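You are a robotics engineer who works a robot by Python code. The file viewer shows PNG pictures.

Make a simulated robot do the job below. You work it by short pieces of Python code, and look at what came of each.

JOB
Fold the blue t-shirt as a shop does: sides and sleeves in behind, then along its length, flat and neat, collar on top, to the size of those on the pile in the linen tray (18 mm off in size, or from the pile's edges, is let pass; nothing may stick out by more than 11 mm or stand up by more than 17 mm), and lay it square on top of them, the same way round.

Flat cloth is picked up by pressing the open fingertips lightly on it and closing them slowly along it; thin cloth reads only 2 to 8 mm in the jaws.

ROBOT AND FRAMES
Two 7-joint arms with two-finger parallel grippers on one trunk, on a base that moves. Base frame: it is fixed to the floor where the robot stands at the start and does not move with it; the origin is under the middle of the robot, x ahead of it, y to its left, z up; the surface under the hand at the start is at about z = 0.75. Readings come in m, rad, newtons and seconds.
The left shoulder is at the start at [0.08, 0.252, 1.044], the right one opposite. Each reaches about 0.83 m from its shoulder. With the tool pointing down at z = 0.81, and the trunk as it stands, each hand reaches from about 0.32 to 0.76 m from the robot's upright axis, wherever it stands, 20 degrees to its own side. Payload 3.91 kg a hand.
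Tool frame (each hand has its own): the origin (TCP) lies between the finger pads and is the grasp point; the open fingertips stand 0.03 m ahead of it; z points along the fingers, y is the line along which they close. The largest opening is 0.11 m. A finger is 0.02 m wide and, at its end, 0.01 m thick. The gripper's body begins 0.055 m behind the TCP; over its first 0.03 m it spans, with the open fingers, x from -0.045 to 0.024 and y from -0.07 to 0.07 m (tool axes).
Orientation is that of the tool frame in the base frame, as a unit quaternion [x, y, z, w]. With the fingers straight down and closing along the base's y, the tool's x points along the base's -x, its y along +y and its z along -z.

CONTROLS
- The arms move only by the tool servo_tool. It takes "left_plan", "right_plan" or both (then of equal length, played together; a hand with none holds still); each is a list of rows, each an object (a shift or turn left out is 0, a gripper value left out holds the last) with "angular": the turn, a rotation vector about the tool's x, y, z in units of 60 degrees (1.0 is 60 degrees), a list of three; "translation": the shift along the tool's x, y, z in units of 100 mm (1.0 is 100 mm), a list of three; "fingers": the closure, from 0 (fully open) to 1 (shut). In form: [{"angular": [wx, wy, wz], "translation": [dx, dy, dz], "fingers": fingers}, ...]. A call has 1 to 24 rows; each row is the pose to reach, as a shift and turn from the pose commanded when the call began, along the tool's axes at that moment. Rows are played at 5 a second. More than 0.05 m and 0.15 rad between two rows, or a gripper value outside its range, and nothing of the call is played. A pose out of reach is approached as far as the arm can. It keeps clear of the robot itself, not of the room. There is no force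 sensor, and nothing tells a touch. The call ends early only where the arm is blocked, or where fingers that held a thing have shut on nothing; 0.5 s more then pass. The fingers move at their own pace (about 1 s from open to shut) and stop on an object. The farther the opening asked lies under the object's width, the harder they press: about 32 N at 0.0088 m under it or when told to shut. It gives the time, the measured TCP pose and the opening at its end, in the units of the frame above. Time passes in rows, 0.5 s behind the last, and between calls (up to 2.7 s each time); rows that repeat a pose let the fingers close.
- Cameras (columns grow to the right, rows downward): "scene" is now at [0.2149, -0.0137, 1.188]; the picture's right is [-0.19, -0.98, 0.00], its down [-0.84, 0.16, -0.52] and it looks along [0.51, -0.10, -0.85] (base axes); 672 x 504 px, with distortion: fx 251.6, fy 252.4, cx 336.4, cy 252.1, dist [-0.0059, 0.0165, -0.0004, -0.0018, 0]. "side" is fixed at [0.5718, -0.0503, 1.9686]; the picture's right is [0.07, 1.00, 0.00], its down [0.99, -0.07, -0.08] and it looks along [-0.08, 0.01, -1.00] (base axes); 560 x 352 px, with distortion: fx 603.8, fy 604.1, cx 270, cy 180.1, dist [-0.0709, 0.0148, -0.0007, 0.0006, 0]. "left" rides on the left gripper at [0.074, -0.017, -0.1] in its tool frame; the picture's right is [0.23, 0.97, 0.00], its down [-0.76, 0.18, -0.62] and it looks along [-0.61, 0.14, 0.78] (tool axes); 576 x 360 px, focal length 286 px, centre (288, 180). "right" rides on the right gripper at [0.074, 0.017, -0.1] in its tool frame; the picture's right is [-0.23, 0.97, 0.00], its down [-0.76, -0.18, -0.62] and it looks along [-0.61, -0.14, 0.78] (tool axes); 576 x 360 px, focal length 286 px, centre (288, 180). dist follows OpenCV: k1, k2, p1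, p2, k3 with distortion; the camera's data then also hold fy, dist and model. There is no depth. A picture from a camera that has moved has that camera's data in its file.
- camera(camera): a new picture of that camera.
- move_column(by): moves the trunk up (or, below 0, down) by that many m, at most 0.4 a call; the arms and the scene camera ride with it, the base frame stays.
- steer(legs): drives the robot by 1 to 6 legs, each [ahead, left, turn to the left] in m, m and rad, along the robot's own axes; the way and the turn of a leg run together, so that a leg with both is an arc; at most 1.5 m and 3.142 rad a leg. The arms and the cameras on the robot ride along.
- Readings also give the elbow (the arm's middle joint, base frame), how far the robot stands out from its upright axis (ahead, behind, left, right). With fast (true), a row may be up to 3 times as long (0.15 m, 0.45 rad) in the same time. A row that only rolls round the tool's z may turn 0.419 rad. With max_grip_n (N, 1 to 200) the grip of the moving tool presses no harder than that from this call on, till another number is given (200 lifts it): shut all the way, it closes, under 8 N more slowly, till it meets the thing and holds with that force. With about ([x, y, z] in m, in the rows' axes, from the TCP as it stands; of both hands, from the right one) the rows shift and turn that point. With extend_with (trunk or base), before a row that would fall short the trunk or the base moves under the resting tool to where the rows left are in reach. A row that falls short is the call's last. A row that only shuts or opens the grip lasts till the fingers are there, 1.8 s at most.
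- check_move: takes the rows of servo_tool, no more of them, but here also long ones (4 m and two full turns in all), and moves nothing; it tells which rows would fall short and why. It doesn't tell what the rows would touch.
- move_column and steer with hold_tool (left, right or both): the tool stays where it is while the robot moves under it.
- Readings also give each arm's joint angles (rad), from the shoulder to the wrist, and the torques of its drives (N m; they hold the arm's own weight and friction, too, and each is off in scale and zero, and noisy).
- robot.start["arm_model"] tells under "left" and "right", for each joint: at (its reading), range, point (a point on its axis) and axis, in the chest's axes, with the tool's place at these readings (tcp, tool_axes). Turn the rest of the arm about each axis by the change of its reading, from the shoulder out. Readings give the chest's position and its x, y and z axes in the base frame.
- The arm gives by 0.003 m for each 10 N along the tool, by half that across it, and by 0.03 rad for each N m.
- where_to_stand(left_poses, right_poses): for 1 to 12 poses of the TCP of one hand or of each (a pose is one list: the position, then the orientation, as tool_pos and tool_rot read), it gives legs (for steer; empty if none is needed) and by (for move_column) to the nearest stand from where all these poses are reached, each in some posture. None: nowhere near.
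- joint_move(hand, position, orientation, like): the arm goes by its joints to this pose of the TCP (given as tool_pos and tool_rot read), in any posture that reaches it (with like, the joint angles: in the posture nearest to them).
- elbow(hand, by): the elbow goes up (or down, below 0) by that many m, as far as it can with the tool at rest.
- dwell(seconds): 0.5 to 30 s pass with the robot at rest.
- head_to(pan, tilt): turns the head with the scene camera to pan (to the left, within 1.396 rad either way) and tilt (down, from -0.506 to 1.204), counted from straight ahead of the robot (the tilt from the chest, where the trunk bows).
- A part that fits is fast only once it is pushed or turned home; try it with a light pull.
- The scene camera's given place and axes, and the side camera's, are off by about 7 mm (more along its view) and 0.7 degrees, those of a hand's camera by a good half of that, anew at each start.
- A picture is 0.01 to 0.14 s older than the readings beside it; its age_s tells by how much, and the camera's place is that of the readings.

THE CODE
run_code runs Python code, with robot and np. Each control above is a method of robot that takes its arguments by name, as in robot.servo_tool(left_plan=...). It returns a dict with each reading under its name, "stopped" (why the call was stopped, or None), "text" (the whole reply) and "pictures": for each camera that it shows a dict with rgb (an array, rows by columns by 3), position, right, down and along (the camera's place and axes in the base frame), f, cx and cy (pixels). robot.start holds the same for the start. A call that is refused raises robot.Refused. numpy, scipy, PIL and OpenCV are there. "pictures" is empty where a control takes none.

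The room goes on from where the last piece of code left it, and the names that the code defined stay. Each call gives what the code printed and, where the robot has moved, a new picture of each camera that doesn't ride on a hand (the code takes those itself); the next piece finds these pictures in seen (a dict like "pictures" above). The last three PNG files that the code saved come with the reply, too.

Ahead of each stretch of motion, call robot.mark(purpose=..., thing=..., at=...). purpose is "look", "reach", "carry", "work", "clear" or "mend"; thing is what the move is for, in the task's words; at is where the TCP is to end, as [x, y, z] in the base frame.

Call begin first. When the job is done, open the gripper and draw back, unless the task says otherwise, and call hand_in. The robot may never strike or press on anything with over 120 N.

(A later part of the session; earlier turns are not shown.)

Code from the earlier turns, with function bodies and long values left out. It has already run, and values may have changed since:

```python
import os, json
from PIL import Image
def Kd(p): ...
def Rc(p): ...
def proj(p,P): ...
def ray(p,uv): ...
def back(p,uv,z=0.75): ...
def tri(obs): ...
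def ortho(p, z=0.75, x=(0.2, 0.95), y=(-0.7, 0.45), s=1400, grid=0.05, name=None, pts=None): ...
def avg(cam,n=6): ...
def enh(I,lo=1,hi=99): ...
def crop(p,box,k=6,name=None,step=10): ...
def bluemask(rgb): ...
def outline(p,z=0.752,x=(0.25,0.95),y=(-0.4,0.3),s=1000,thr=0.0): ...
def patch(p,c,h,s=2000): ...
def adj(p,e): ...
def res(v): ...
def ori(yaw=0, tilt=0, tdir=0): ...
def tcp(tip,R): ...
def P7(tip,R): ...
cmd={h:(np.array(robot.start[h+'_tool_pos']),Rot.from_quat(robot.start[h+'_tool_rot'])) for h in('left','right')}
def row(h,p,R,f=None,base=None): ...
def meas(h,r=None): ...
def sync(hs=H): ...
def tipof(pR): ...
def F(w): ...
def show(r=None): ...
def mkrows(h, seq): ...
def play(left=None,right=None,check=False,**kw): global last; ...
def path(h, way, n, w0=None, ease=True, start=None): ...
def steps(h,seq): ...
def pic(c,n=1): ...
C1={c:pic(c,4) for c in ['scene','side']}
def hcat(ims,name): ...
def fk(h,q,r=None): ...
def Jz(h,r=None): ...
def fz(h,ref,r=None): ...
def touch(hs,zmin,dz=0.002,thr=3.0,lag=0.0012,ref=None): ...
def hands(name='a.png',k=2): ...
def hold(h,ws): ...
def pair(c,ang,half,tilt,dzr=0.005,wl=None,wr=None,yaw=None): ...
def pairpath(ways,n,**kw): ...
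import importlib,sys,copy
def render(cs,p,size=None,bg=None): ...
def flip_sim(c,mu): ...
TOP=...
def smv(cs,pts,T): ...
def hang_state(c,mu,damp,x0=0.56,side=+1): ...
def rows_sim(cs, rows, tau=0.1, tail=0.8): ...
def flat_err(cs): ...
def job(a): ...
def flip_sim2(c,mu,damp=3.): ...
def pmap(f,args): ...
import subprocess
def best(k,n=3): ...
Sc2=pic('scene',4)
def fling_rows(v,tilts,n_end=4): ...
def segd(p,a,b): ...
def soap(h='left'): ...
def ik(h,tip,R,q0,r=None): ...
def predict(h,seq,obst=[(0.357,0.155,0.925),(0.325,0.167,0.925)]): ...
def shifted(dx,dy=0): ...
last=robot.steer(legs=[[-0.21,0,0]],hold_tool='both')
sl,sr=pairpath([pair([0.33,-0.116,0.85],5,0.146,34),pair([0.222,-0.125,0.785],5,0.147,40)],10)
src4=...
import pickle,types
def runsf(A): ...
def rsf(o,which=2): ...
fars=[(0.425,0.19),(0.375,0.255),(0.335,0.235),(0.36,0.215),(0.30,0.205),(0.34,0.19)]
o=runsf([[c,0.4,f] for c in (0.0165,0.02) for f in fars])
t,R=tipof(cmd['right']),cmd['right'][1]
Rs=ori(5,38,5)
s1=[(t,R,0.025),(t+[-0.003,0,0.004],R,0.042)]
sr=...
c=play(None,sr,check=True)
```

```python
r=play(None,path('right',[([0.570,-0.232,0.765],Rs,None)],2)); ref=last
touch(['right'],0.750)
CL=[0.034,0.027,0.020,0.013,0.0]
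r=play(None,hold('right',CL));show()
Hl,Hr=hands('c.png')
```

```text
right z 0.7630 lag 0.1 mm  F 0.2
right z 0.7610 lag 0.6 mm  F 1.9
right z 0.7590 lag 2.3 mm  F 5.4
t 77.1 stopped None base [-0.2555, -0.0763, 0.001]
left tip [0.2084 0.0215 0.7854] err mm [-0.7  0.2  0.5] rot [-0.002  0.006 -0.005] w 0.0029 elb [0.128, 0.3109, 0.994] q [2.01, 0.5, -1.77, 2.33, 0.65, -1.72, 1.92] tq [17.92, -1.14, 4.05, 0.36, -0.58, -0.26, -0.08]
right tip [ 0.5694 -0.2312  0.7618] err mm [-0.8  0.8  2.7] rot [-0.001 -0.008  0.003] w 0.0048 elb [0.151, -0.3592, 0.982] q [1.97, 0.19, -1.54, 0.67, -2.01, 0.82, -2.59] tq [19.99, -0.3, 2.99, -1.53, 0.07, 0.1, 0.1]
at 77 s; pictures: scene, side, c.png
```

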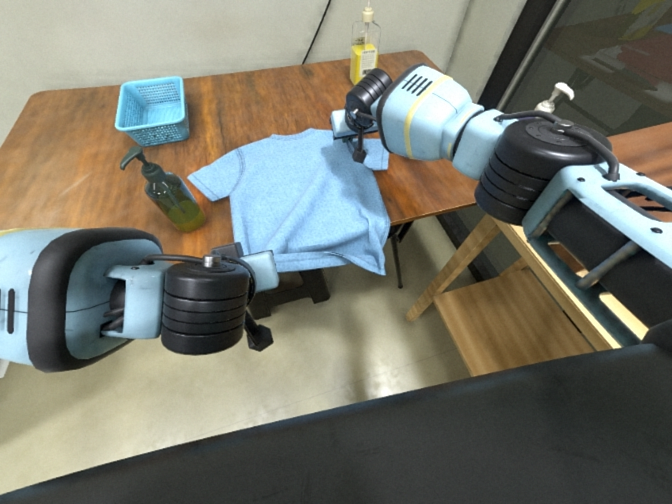

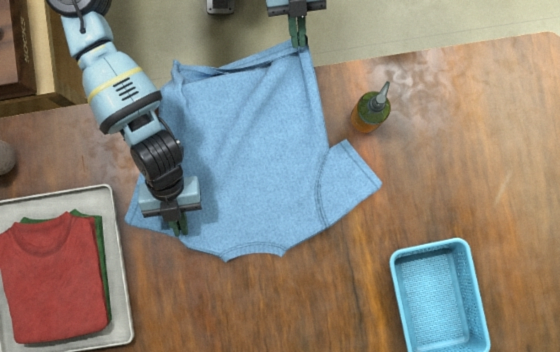

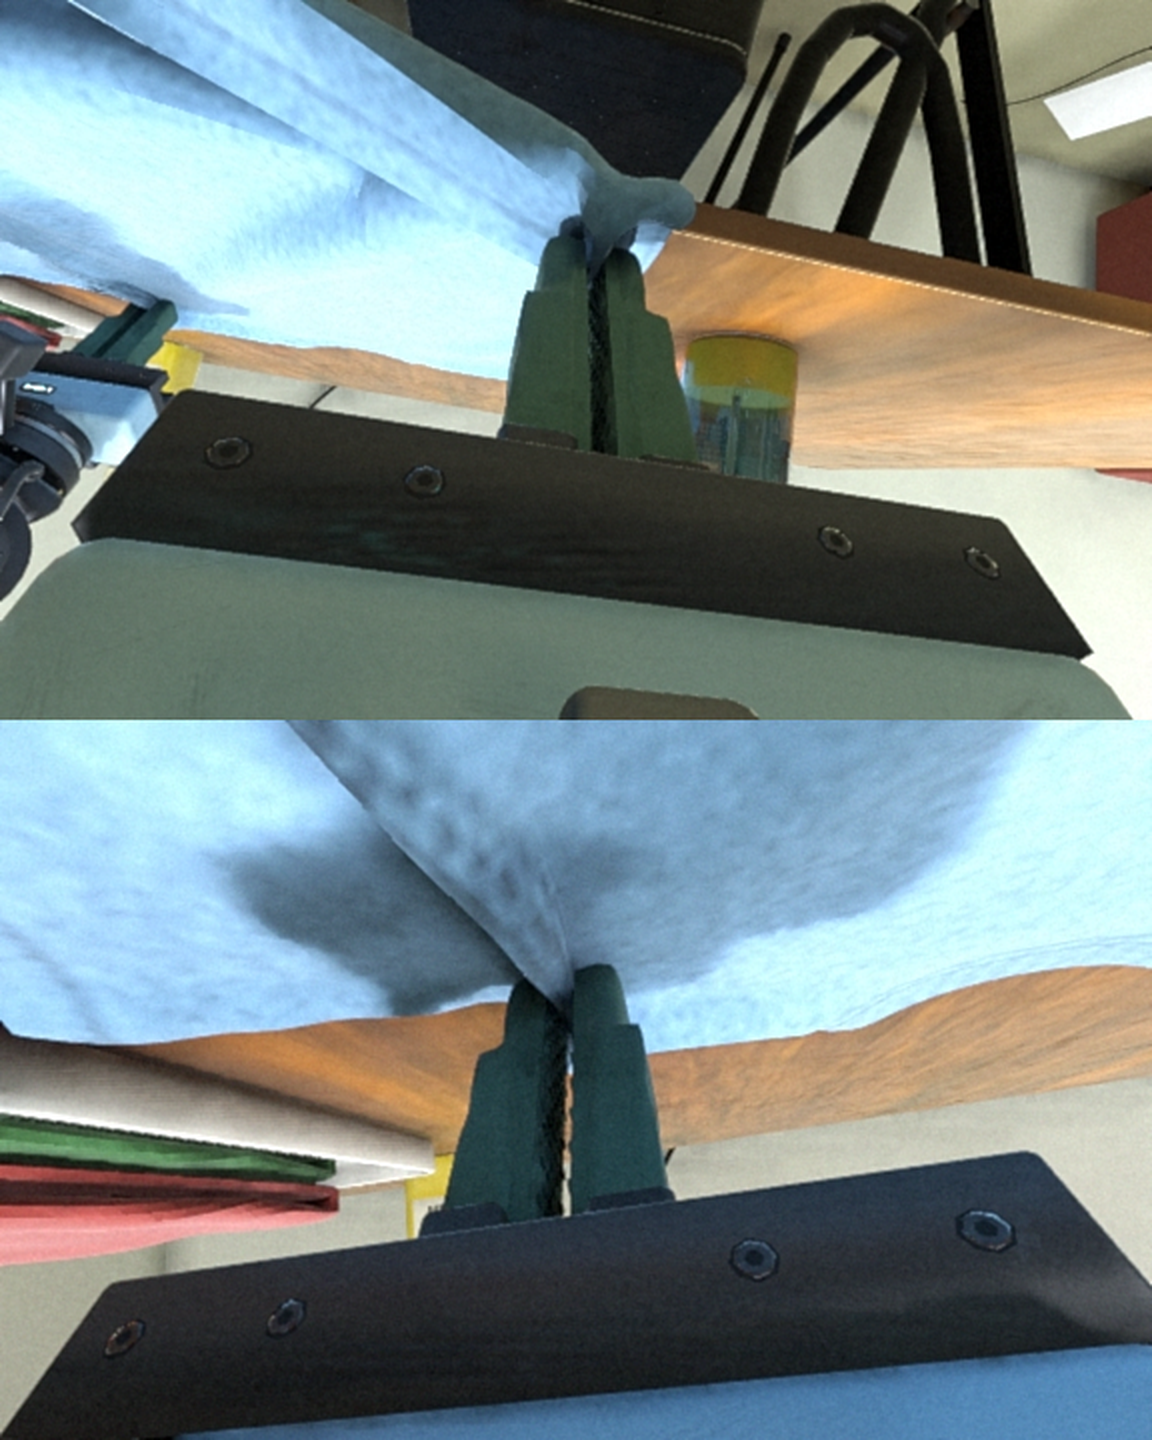

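```python
robot.mark(purpose='clear',thing='hem of the blue t-shirt',at=[0.26,0.01,0.93])
t,R=tipof(cmd['left']),cmd['left'][1]
t1=np.array([0.207,0.021,0.735])
s1=path('left',[(t1,R,None)],3)+[(t1,R,0.03),(t1+[-0.004,0,0.002],R,0.042)]
sl=s1+path('left',[([0.205,0.02,0.79],ori(5,34,5),0.042),([0.27,0.01,0.90],ori(5,10,5),0.042)],8,w0=0.042,start=s1[-1][:2])
sr=path('right',[(tipof(cmd['right'])+[0.002,0,0.009],Rs,None)],2)
print(steps('left',sl),predict('left',sl)[0]);c=play(sl,sr,check=True)
if 'every row' in c['text']:
    r=play(sl,sr);show()
    robot.mark(purpose='reach',thing='left shoulder of the blue t-shirt',at=[0.54,0.05,0.785])
    last=robot.steer(legs=[[0.27,-0.02,0]],hold_tool='right');show();sync()
    Sc,Sd=pic('scene',2),pic('side',2)
    ortho(Sd,0.754,(0.12,0.80),(-0.42,0.26),1900,0.05,'a.png');Hl,Hr=hands('c.png')
```

```text
(np.float64(0.03), 0.091) [0.226 0.225 0.225 0.225 0.226 0.226 0.226 0.227 0.215 0.202 0.192 0.187
 0.185]
every row is in reach
t 80.4 stopped None base [-0.2555, -0.0763, 0.001]
left tip [0.2692 0.0104 0.9009] err mm [-0.7  0.5  1. ] rot [-0.001  0.004 -0.005] w 0.0422 elb [0.1373, 0.2959, 1.0621] q [2.2, 0.45, -1.4, 1.79, 1.48, -1.72, 1.41] tq [23.19, -1.96, 4.7, -1.78, -0.01, -0.07, -0.12]
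right tip [ 0.5707 -0.2319  0.7679] err mm [-1.4  0.1 -0.1] rot [-0.001 -0.004  0.003] w 0.0045 elb [0.152, -0.358, 0.9859] q [1.98, 0.18, -1.54, 0.66, -2.0, 0.83, -2.6] tq [24.42, -1.12, 4.37, -1.16, -0.09, -0.73, 0.09]
t 86.6 stopped None base [0.0139, -0.0965, 0.002]
left tip [ 0.5374 -0.0109  0.9006] err mm [267.5 -20.8   0.7] rot [-0.001  0.002 -0.005] w 0.0422 elb [0.4049, 0.275, 1.062] q [2.2, 0.45, -1.4, 1.79, 1.48, -1.72, 1.41] tq [22.63, -1.29, 5.25, -1.6, -0.12, -0.02, -0.13]
right tip [ 0.5693 -0.2322  0.7674] err mm [-2.7  0.  -0.5] rot [-0.003  0.001 -0.006] w 0.0032 elb [0.3589, -0.539, 0.9829] q [1.94, 0.7, -1.66, 2.1, -2.49, 1.34, -1.69] tq [16.73, -0.31, 7.15, -0.17, -0.48, -0.18, 0.15]
at 87 s; pictures: scene, side, a.png, c.png
```

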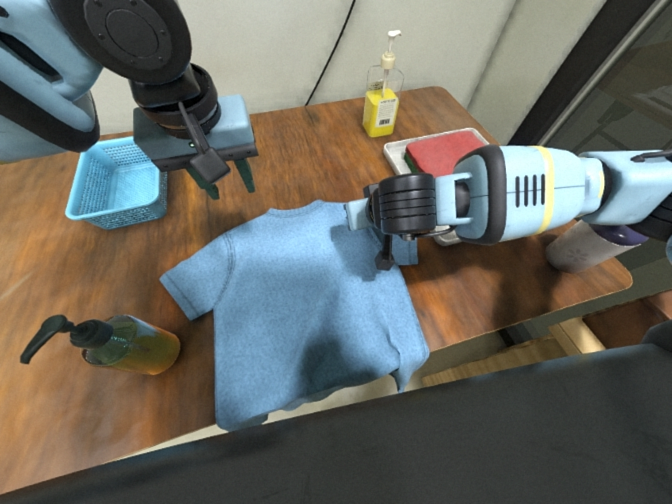

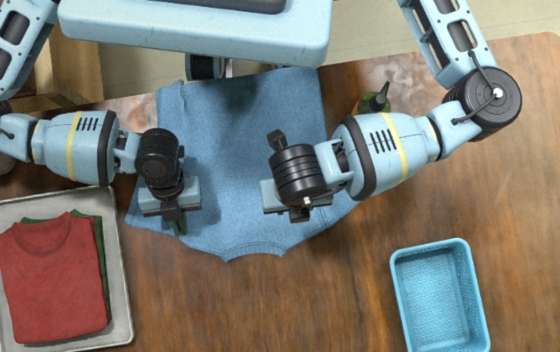

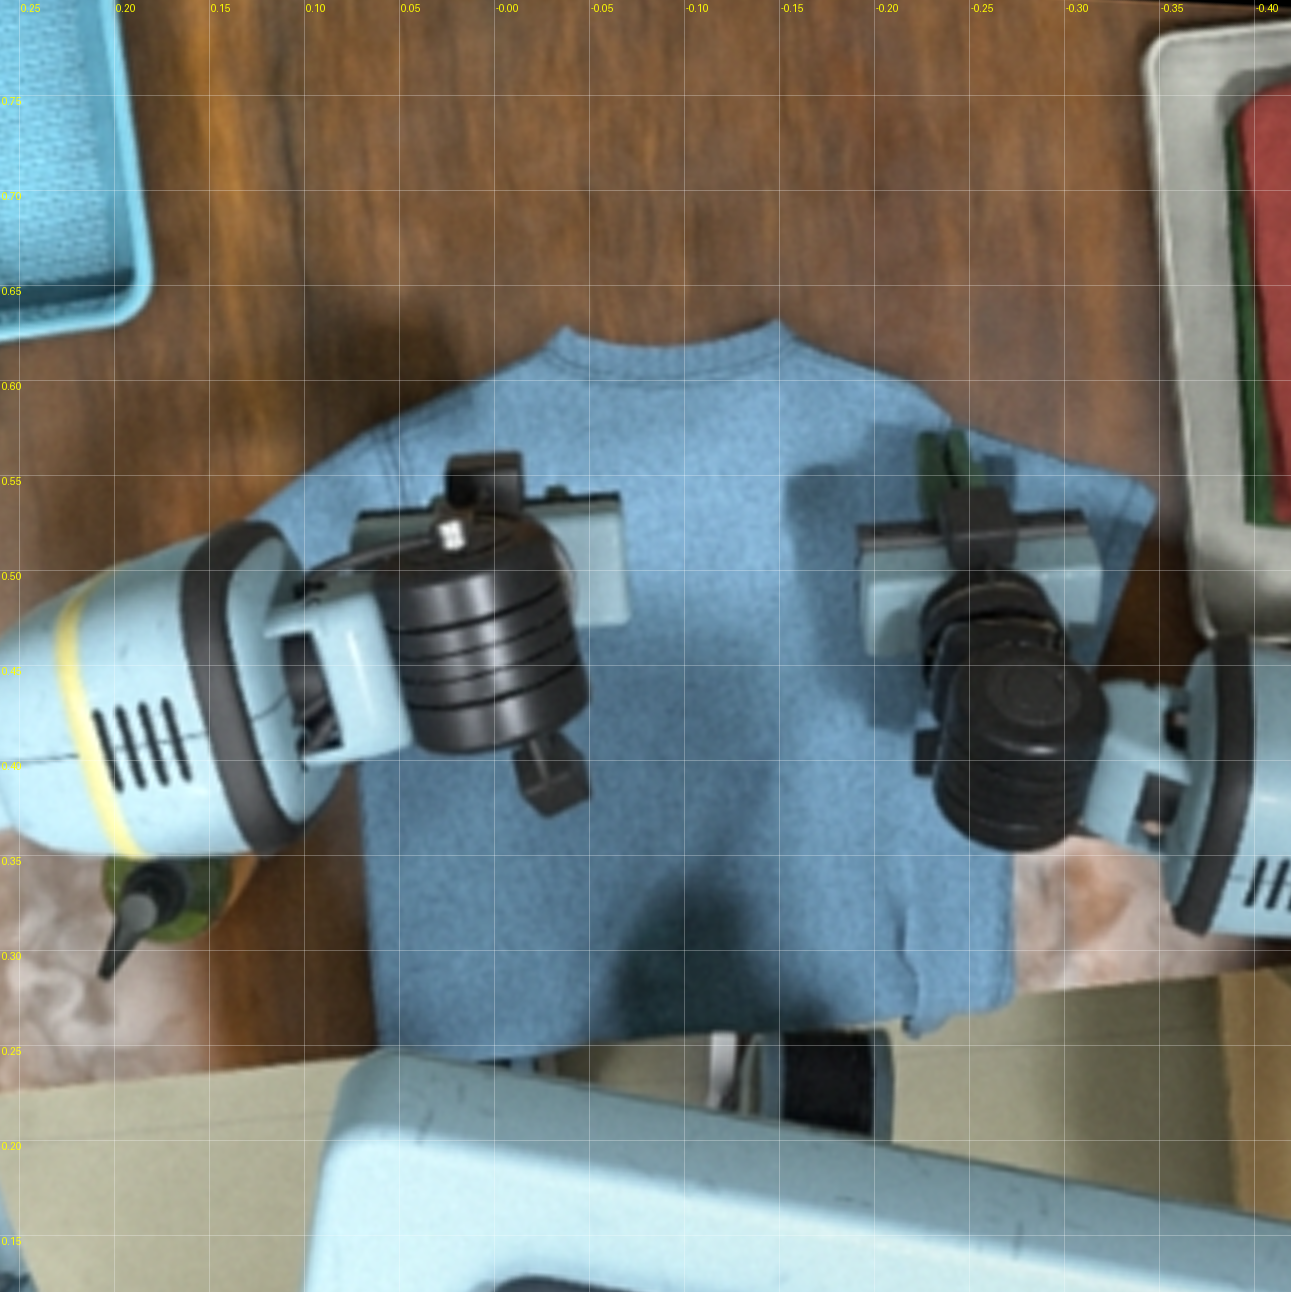

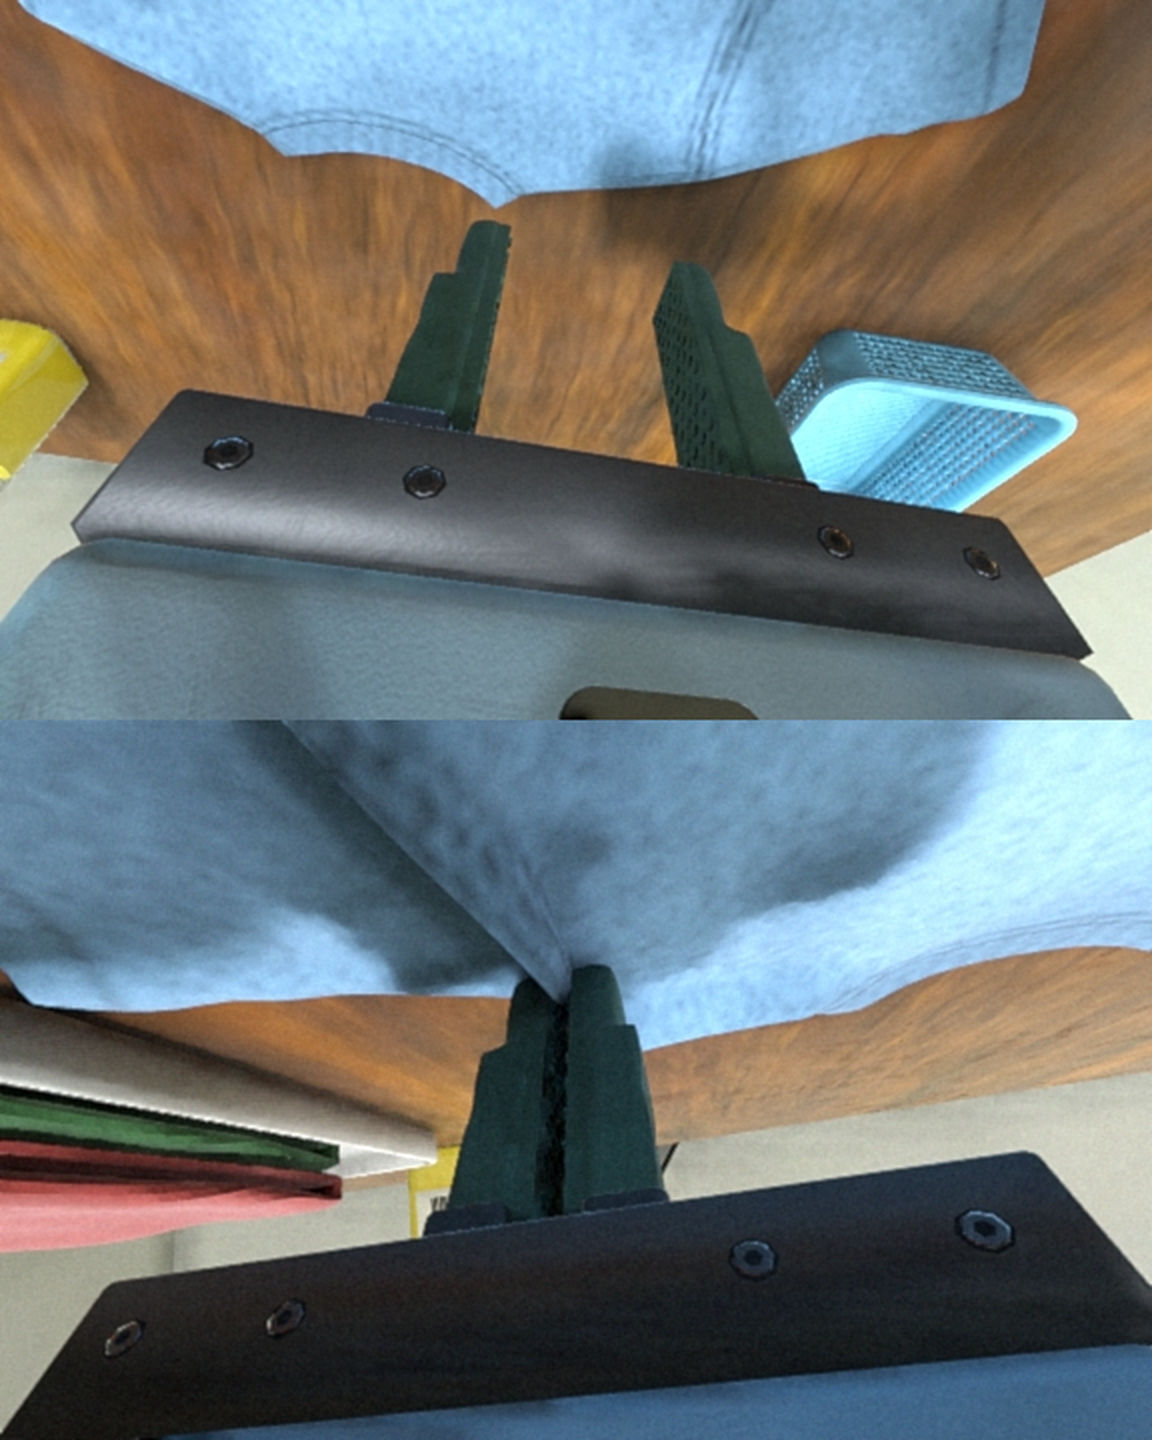

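```python
hcat([ortho(C1['scene'],0.75,(0.28,0.52),(-0.78,-0.5),2000,0.02),ortho(Sc2,0.75,(0.28,0.52),(-0.78,-0.5),2000,0.02),ortho(Sc,0.75,(0.28,0.52),(-0.78,-0.5),2000,0.02)],'a.png')
hcat([crop(Sc2,(520,130,672,260),5),crop(Sc,(520,140,672,290),5)],'b.png')
# bottle axis from its base, height from the pump
for p,uv in [(Sc2,(652,160))]:
    print([np.round(back(p,[uv],z)[0],3).tolist() for z in (0.88,0.9,0.92,0.94,0.96,0.98)])
```

```text
[[0.438, -0.705, 0.88], [0.421, -0.664, 0.9], [0.403, -0.624, 0.92], [0.386, -0.583, 0.94], [0.369, -0.542, 0.96], [0.352, -0.502, 0.98]]
at 87 s; pictures: a.png, b.png
```

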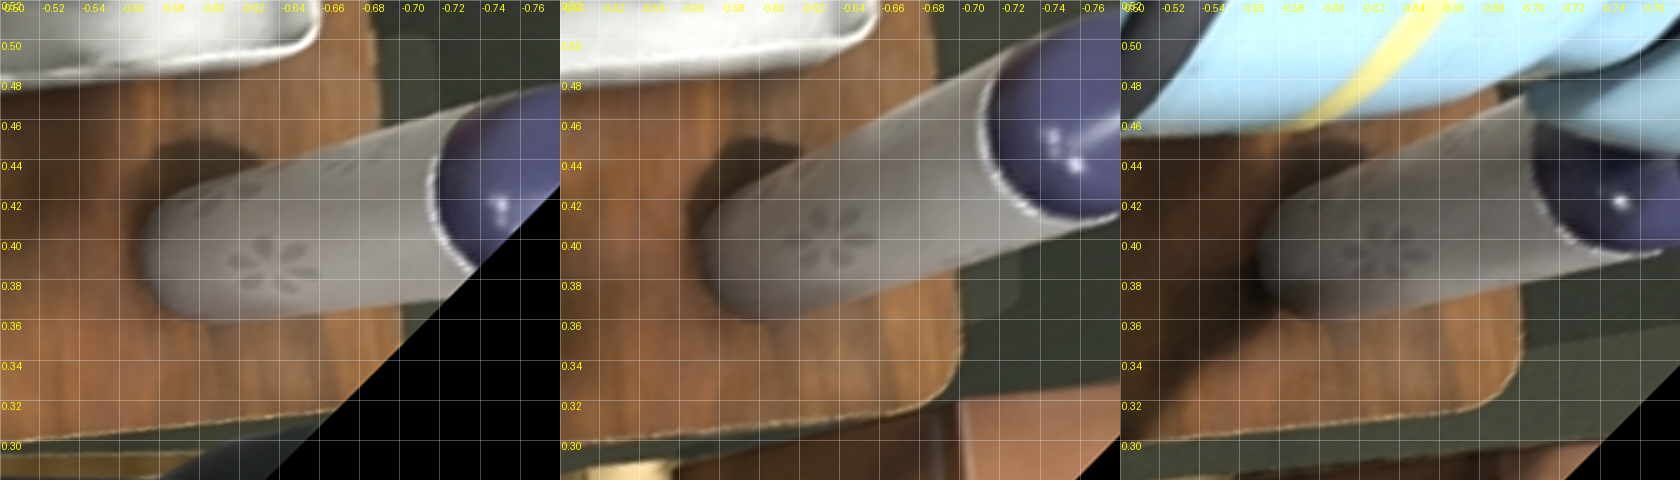

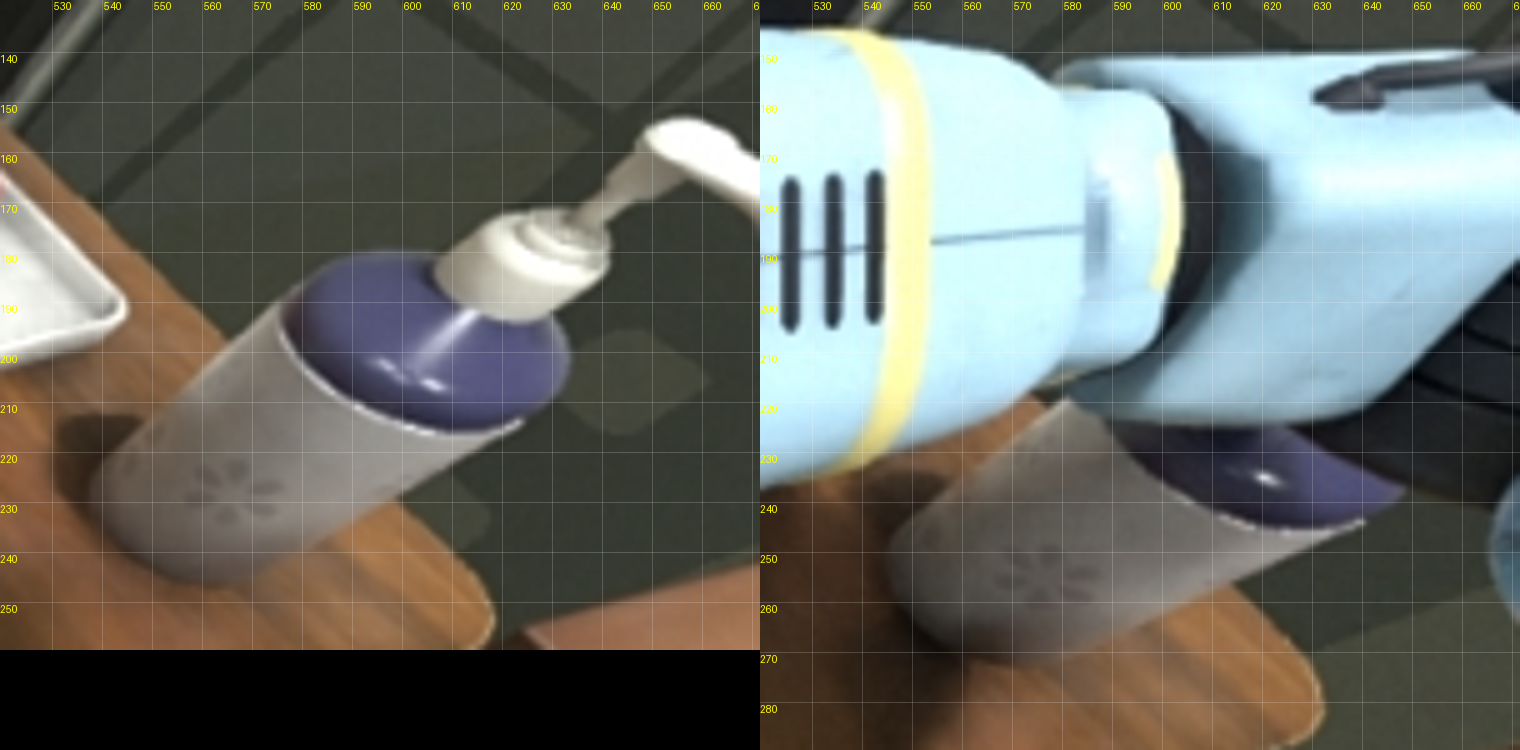

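```python
OB={'left':[(0.357,0.155,0.925),(0.325,0.167,0.925),(0.357,0.155,0.86)],'right':[(0.393,-0.603,0.93),(0.37,-0.63,0.93),(0.393,-0.603,0.87),(0.868,-0.345,0.96),(0.868,-0.345,0.88)]}
def clear_(h,q=None,r=None):
    T,TA,pts,axs=fk(h,q if q is not None else last[h+'_joint angles'],r)
    return round(min(min(segd(np.array(p),pts[3],pts[5]),segd(np.array(p),pts[1],pts[3]),segd(np.array(p),pts[5],T-TA[:,2]*0.06)) for p in OB['left']+OB['right']),3)
def predict(h,seq,r=None,q=None):
    q=last[h+'_joint angles'] if q is None else q;out=[];em=0
    for t,R,w in seq:
        q,e=ik(h,t,R,q,r);out.append(clear_(h,q,r));em=max(em,e)
    return np.array(out),np.round(fk(h,q,r)[2][3],3),np.round(q,2),round(em,4)
Rl=ori(3,10,3)
sl=path('left',[([0.553,0.054,0.768],Rl,None)],6)
print(predict('left',sl))
last=robot.elbow(hand='right',by=0.09);print(last['stopped'],last['right_elbow'],clear_('right'))
print(predict('left',sl)[0].min())
if predict('left',sl)[0].min()<0.115:
    last=robot.elbow(hand='left',by=0.06);print(last['left_elbow'],predict('left',sl))
show()
```

```text
(array([0.147, 0.145, 0.143, 0.13 , 0.121, 0.116]), array([0.377, 0.328, 0.997]), array([ 1.99,  0.63, -1.53,  1.83,  1.26, -1.49,  1.26]), np.float64(0.0))
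None [0.3778, -0.519, 1.0659] 0.16
0.116
t 87.8 stopped None base [0.014, -0.0964, 0.002]
left tip [ 0.5376 -0.0109  0.9005] err mm [ 0.2  0.  -0.1] rot [0. 0. 0.] w 0.0422 elb [0.4049, 0.275, 1.062] q [2.2, 0.45, -1.4, 1.79, 1.48, -1.72, 1.41] tq [22.78, -1.14, 5.36, -1.72, -0.05, -0.01, -0.12]
right tip [ 0.5697 -0.232   0.7672] err mm [ 0.4  0.2 -0.2] rot [-0.003 -0.     0.001] w 0.0032 elb [0.3778, -0.519, 1.0659] q [2.28, 0.62, -2.06, 2.09, -2.42, 1.15, -1.45] tq [16.59, -0.62, 6.66, -1.13, -0.32, 0.02, 0.09]
at 88 s; pictures: scene, side
```

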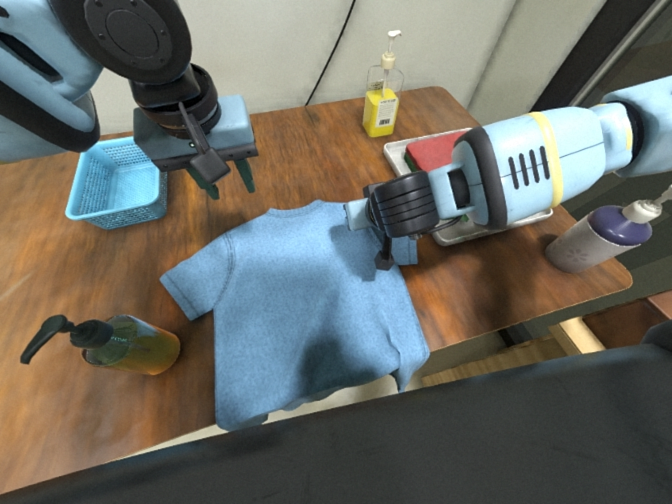

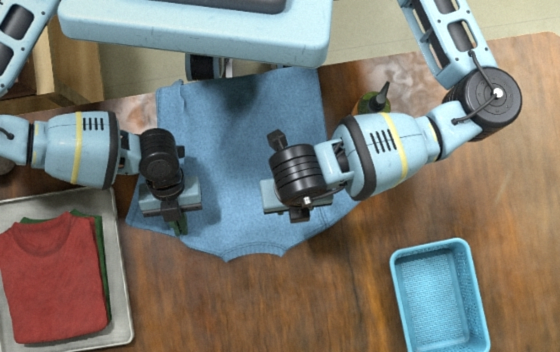

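```python
sl=path('left',[([0.553,0.054,0.760],Rl,None)],7)
r=play(sl);ref=last;print(clear_('left'))
touch(['left'],0.742)
def closing(h,stay=None,ws=CL,frac=1.0):
    t,R=tipof(cmd[h]),cmd[h][1];w0=last[h+'_grip_width']
    d=np.zeros(3) if stay is None else np.array([stay[0],stay[1],0.])/np.hypot(*stay[:2])
    return [(t+d*frac*(w0-max(w,0.004))/2,R,w) for w in ws]
r=play(closing('left',(0.05,-1))+[closing('left',(0.05,-1))[-1]]);show()
Hl,Hr=hands('c.png')
```

```text
0.112
left z 0.7580 lag 0.2 mm  F 1.9
left z 0.7560 lag 0.1 mm  F 0.7
left z 0.7540 lag 0.0 mm  F 0.9
left z 0.7520 lag 0.3 mm  F 1.4
left z 0.7500 lag 2.0 mm  F 5.2
t 93.9 stopped None base [0.014, -0.0964, 0.002]
left tip [0.554  0.0358 0.7514] err mm [0.  0.8 1.4] rot [-0.001  0.    -0.   ] w 0.0042 elb [0.3831, 0.3121, 0.985] q [1.95, 0.57, -1.53, 1.79, 1.22, -1.48, 1.28] tq [19.99, -1.91, 4.06, -0.71, 0.22, 0.2, -0.22]
right tip [ 0.5693 -0.232   0.7675] err mm [0.  0.2 0.1] rot [-0.003 -0.     0.003] w 0.0032 elb [0.3778, -0.519, 1.0659] q [2.28, 0.62, -2.06, 2.09, -2.42, 1.15, -1.45] tq [17.23, -0.96, 6.5, -1.16, -0.45, 0.03, 0.13]
at 94 s; pictures: scene, side, c.png
```

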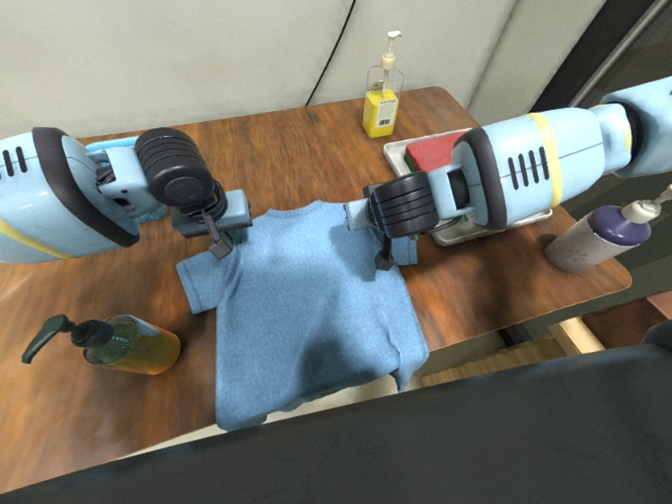

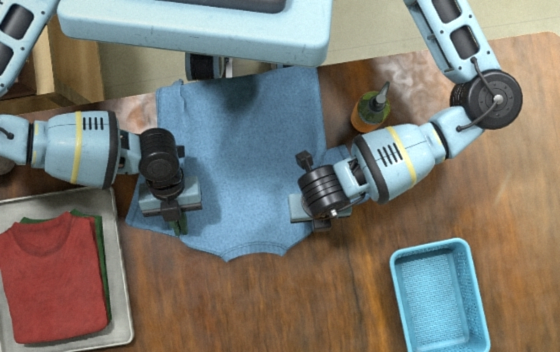

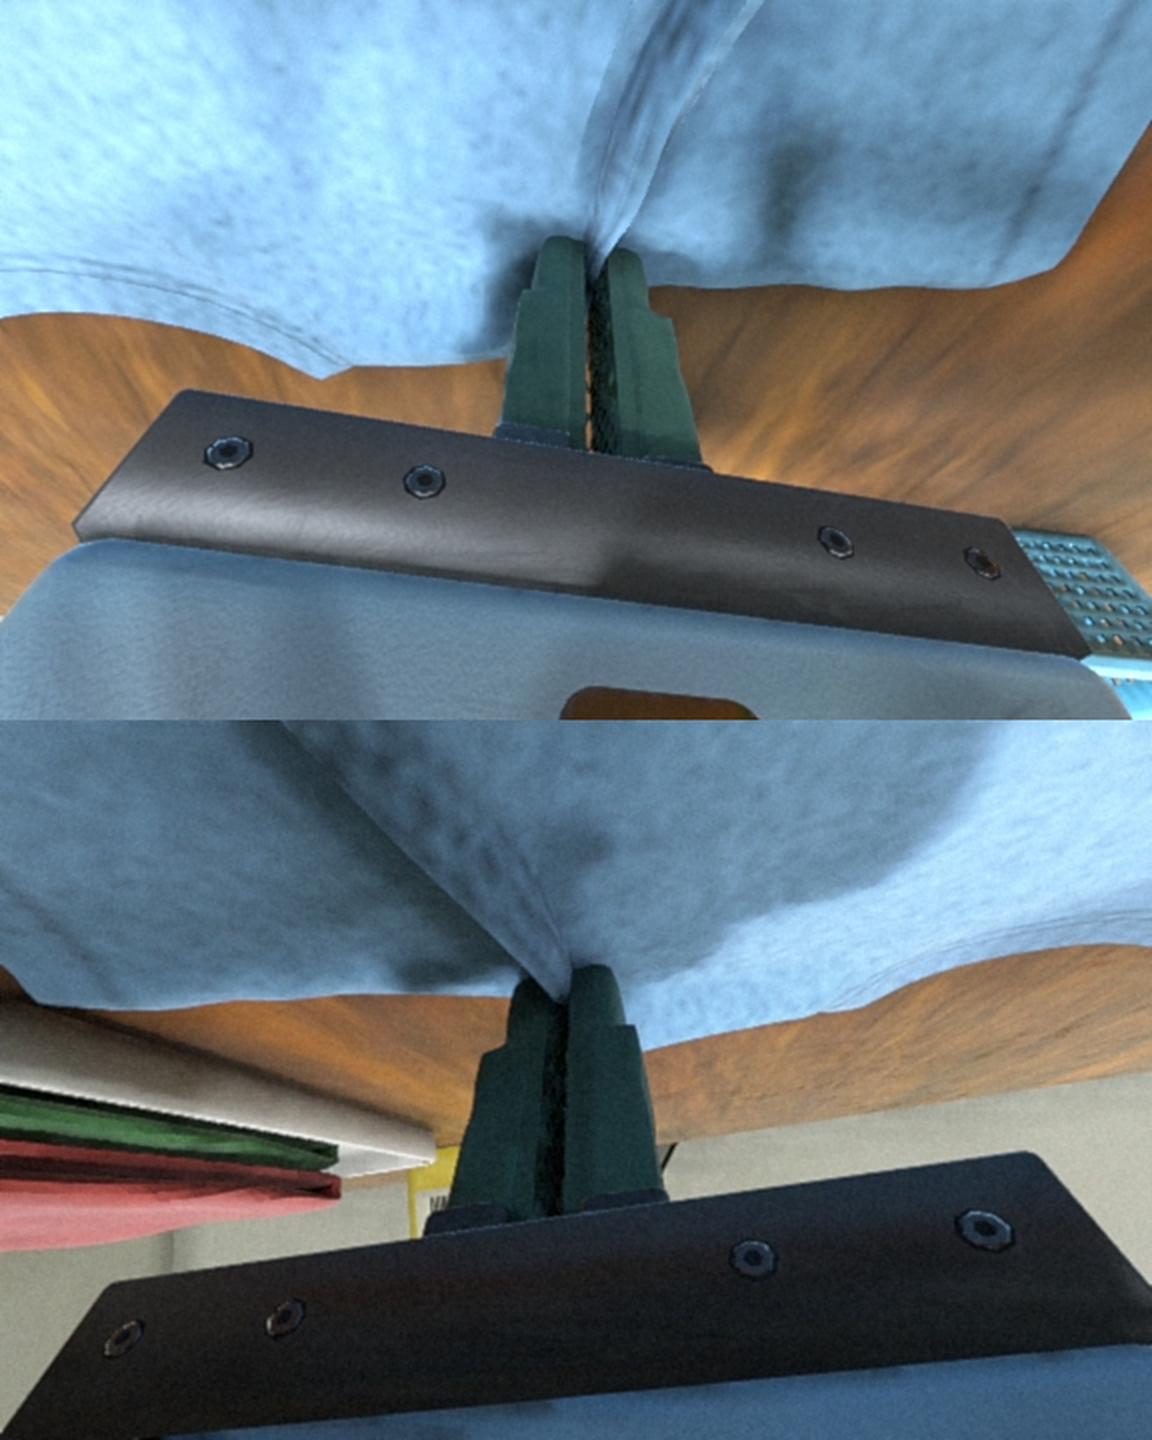

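```python
robot.mark(purpose='work',thing='blue t-shirt, sliding it fully onto the table',at=[0.68,0.078,0.785])
def two(c,ang,half,zl,zr,tl,tr,wl=None,wr=None):
    a=np.radians(ang);v=np.array([-np.sin(a),np.cos(a)]);c=np.array(c,float)
    return (np.r_[c+v*half,zl],ori(ang,tl,ang),wl),(np.r_[c-v*half,zr],ori(ang,tr,ang),wr)
sl,sr=pairpath([two([0.572,-0.094],3.7,0.134,0.759,0.768,11,37),two([0.635,-0.068],7,0.134,0.76,0.768,16,32),two([0.715,-0.055],8,0.134,0.76,0.767,22,27)],12)
print(steps('left',sl),predict('left',sl),predict('right',sr));c=play(sl,sr,check=True)
if 'every row' in c['text']:
    r=play(sl,sr);show()
    Sc,Sd=pic('scene',2),pic('side',2)
    ortho(Sd,0.754,(0.2,0.84),(-0.42,0.26),1900,0.05,'a.png');ortho(Sc,0.754,(0.2,0.84),(-0.42,0.26),1900,0.05,'b.png');Hl,Hr=hands('c.png')
```

```text
(np.float64(0.016), 0.027) (array([0.108, 0.111, 0.114, 0.118, 0.122, 0.126, 0.129, 0.126, 0.123,
       0.12 , 0.118, 0.115]), array([0.397, 0.284, 0.991]), array([ 1.97,  0.48, -1.53,  1.36,  1.09, -1.3 ,  1.08]), np.float64(0.0002)) (array([0.164, 0.168, 0.174, 0.18 , 0.187, 0.194, 0.202, 0.209, 0.216,
       0.222, 0.228, 0.233]), array([ 0.421, -0.406,  1.051]), array([ 2.21,  0.26, -1.95,  1.16, -1.76,  0.93, -2.24]), np.float64(0.0))
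every row is in reach
t 96.9 stopped None base [0.0139, -0.0964, 0.002]
left tip [0.6962 0.0781 0.759 ] err mm [-0.   0.5 -0.9] rot [-0.     0.005 -0.003] w 0.0029 elb [0.3978, 0.2842, 0.9909] q [1.98, 0.48, -1.53, 1.36, 1.1, -1.3, 1.08] tq [26.09, 0.39, 4.8, 0.26, -0.36, 0.12, -0.05]
right tip [ 0.7333 -0.1875  0.7669] err mm [-0.4  0.2 -0.1] rot [ 0.001 -0.002  0.001] w 0.0032 elb [0.4211, -0.4068, 1.0489] q [2.2, 0.26, -1.94, 1.17, -1.76, 0.94, -2.24] tq [22.91, -0.62, 6.28, -2.75, -0.11, -0.49, 0.13]
at 97 s; pictures: scene, side, a.png, b.png, c.png
```

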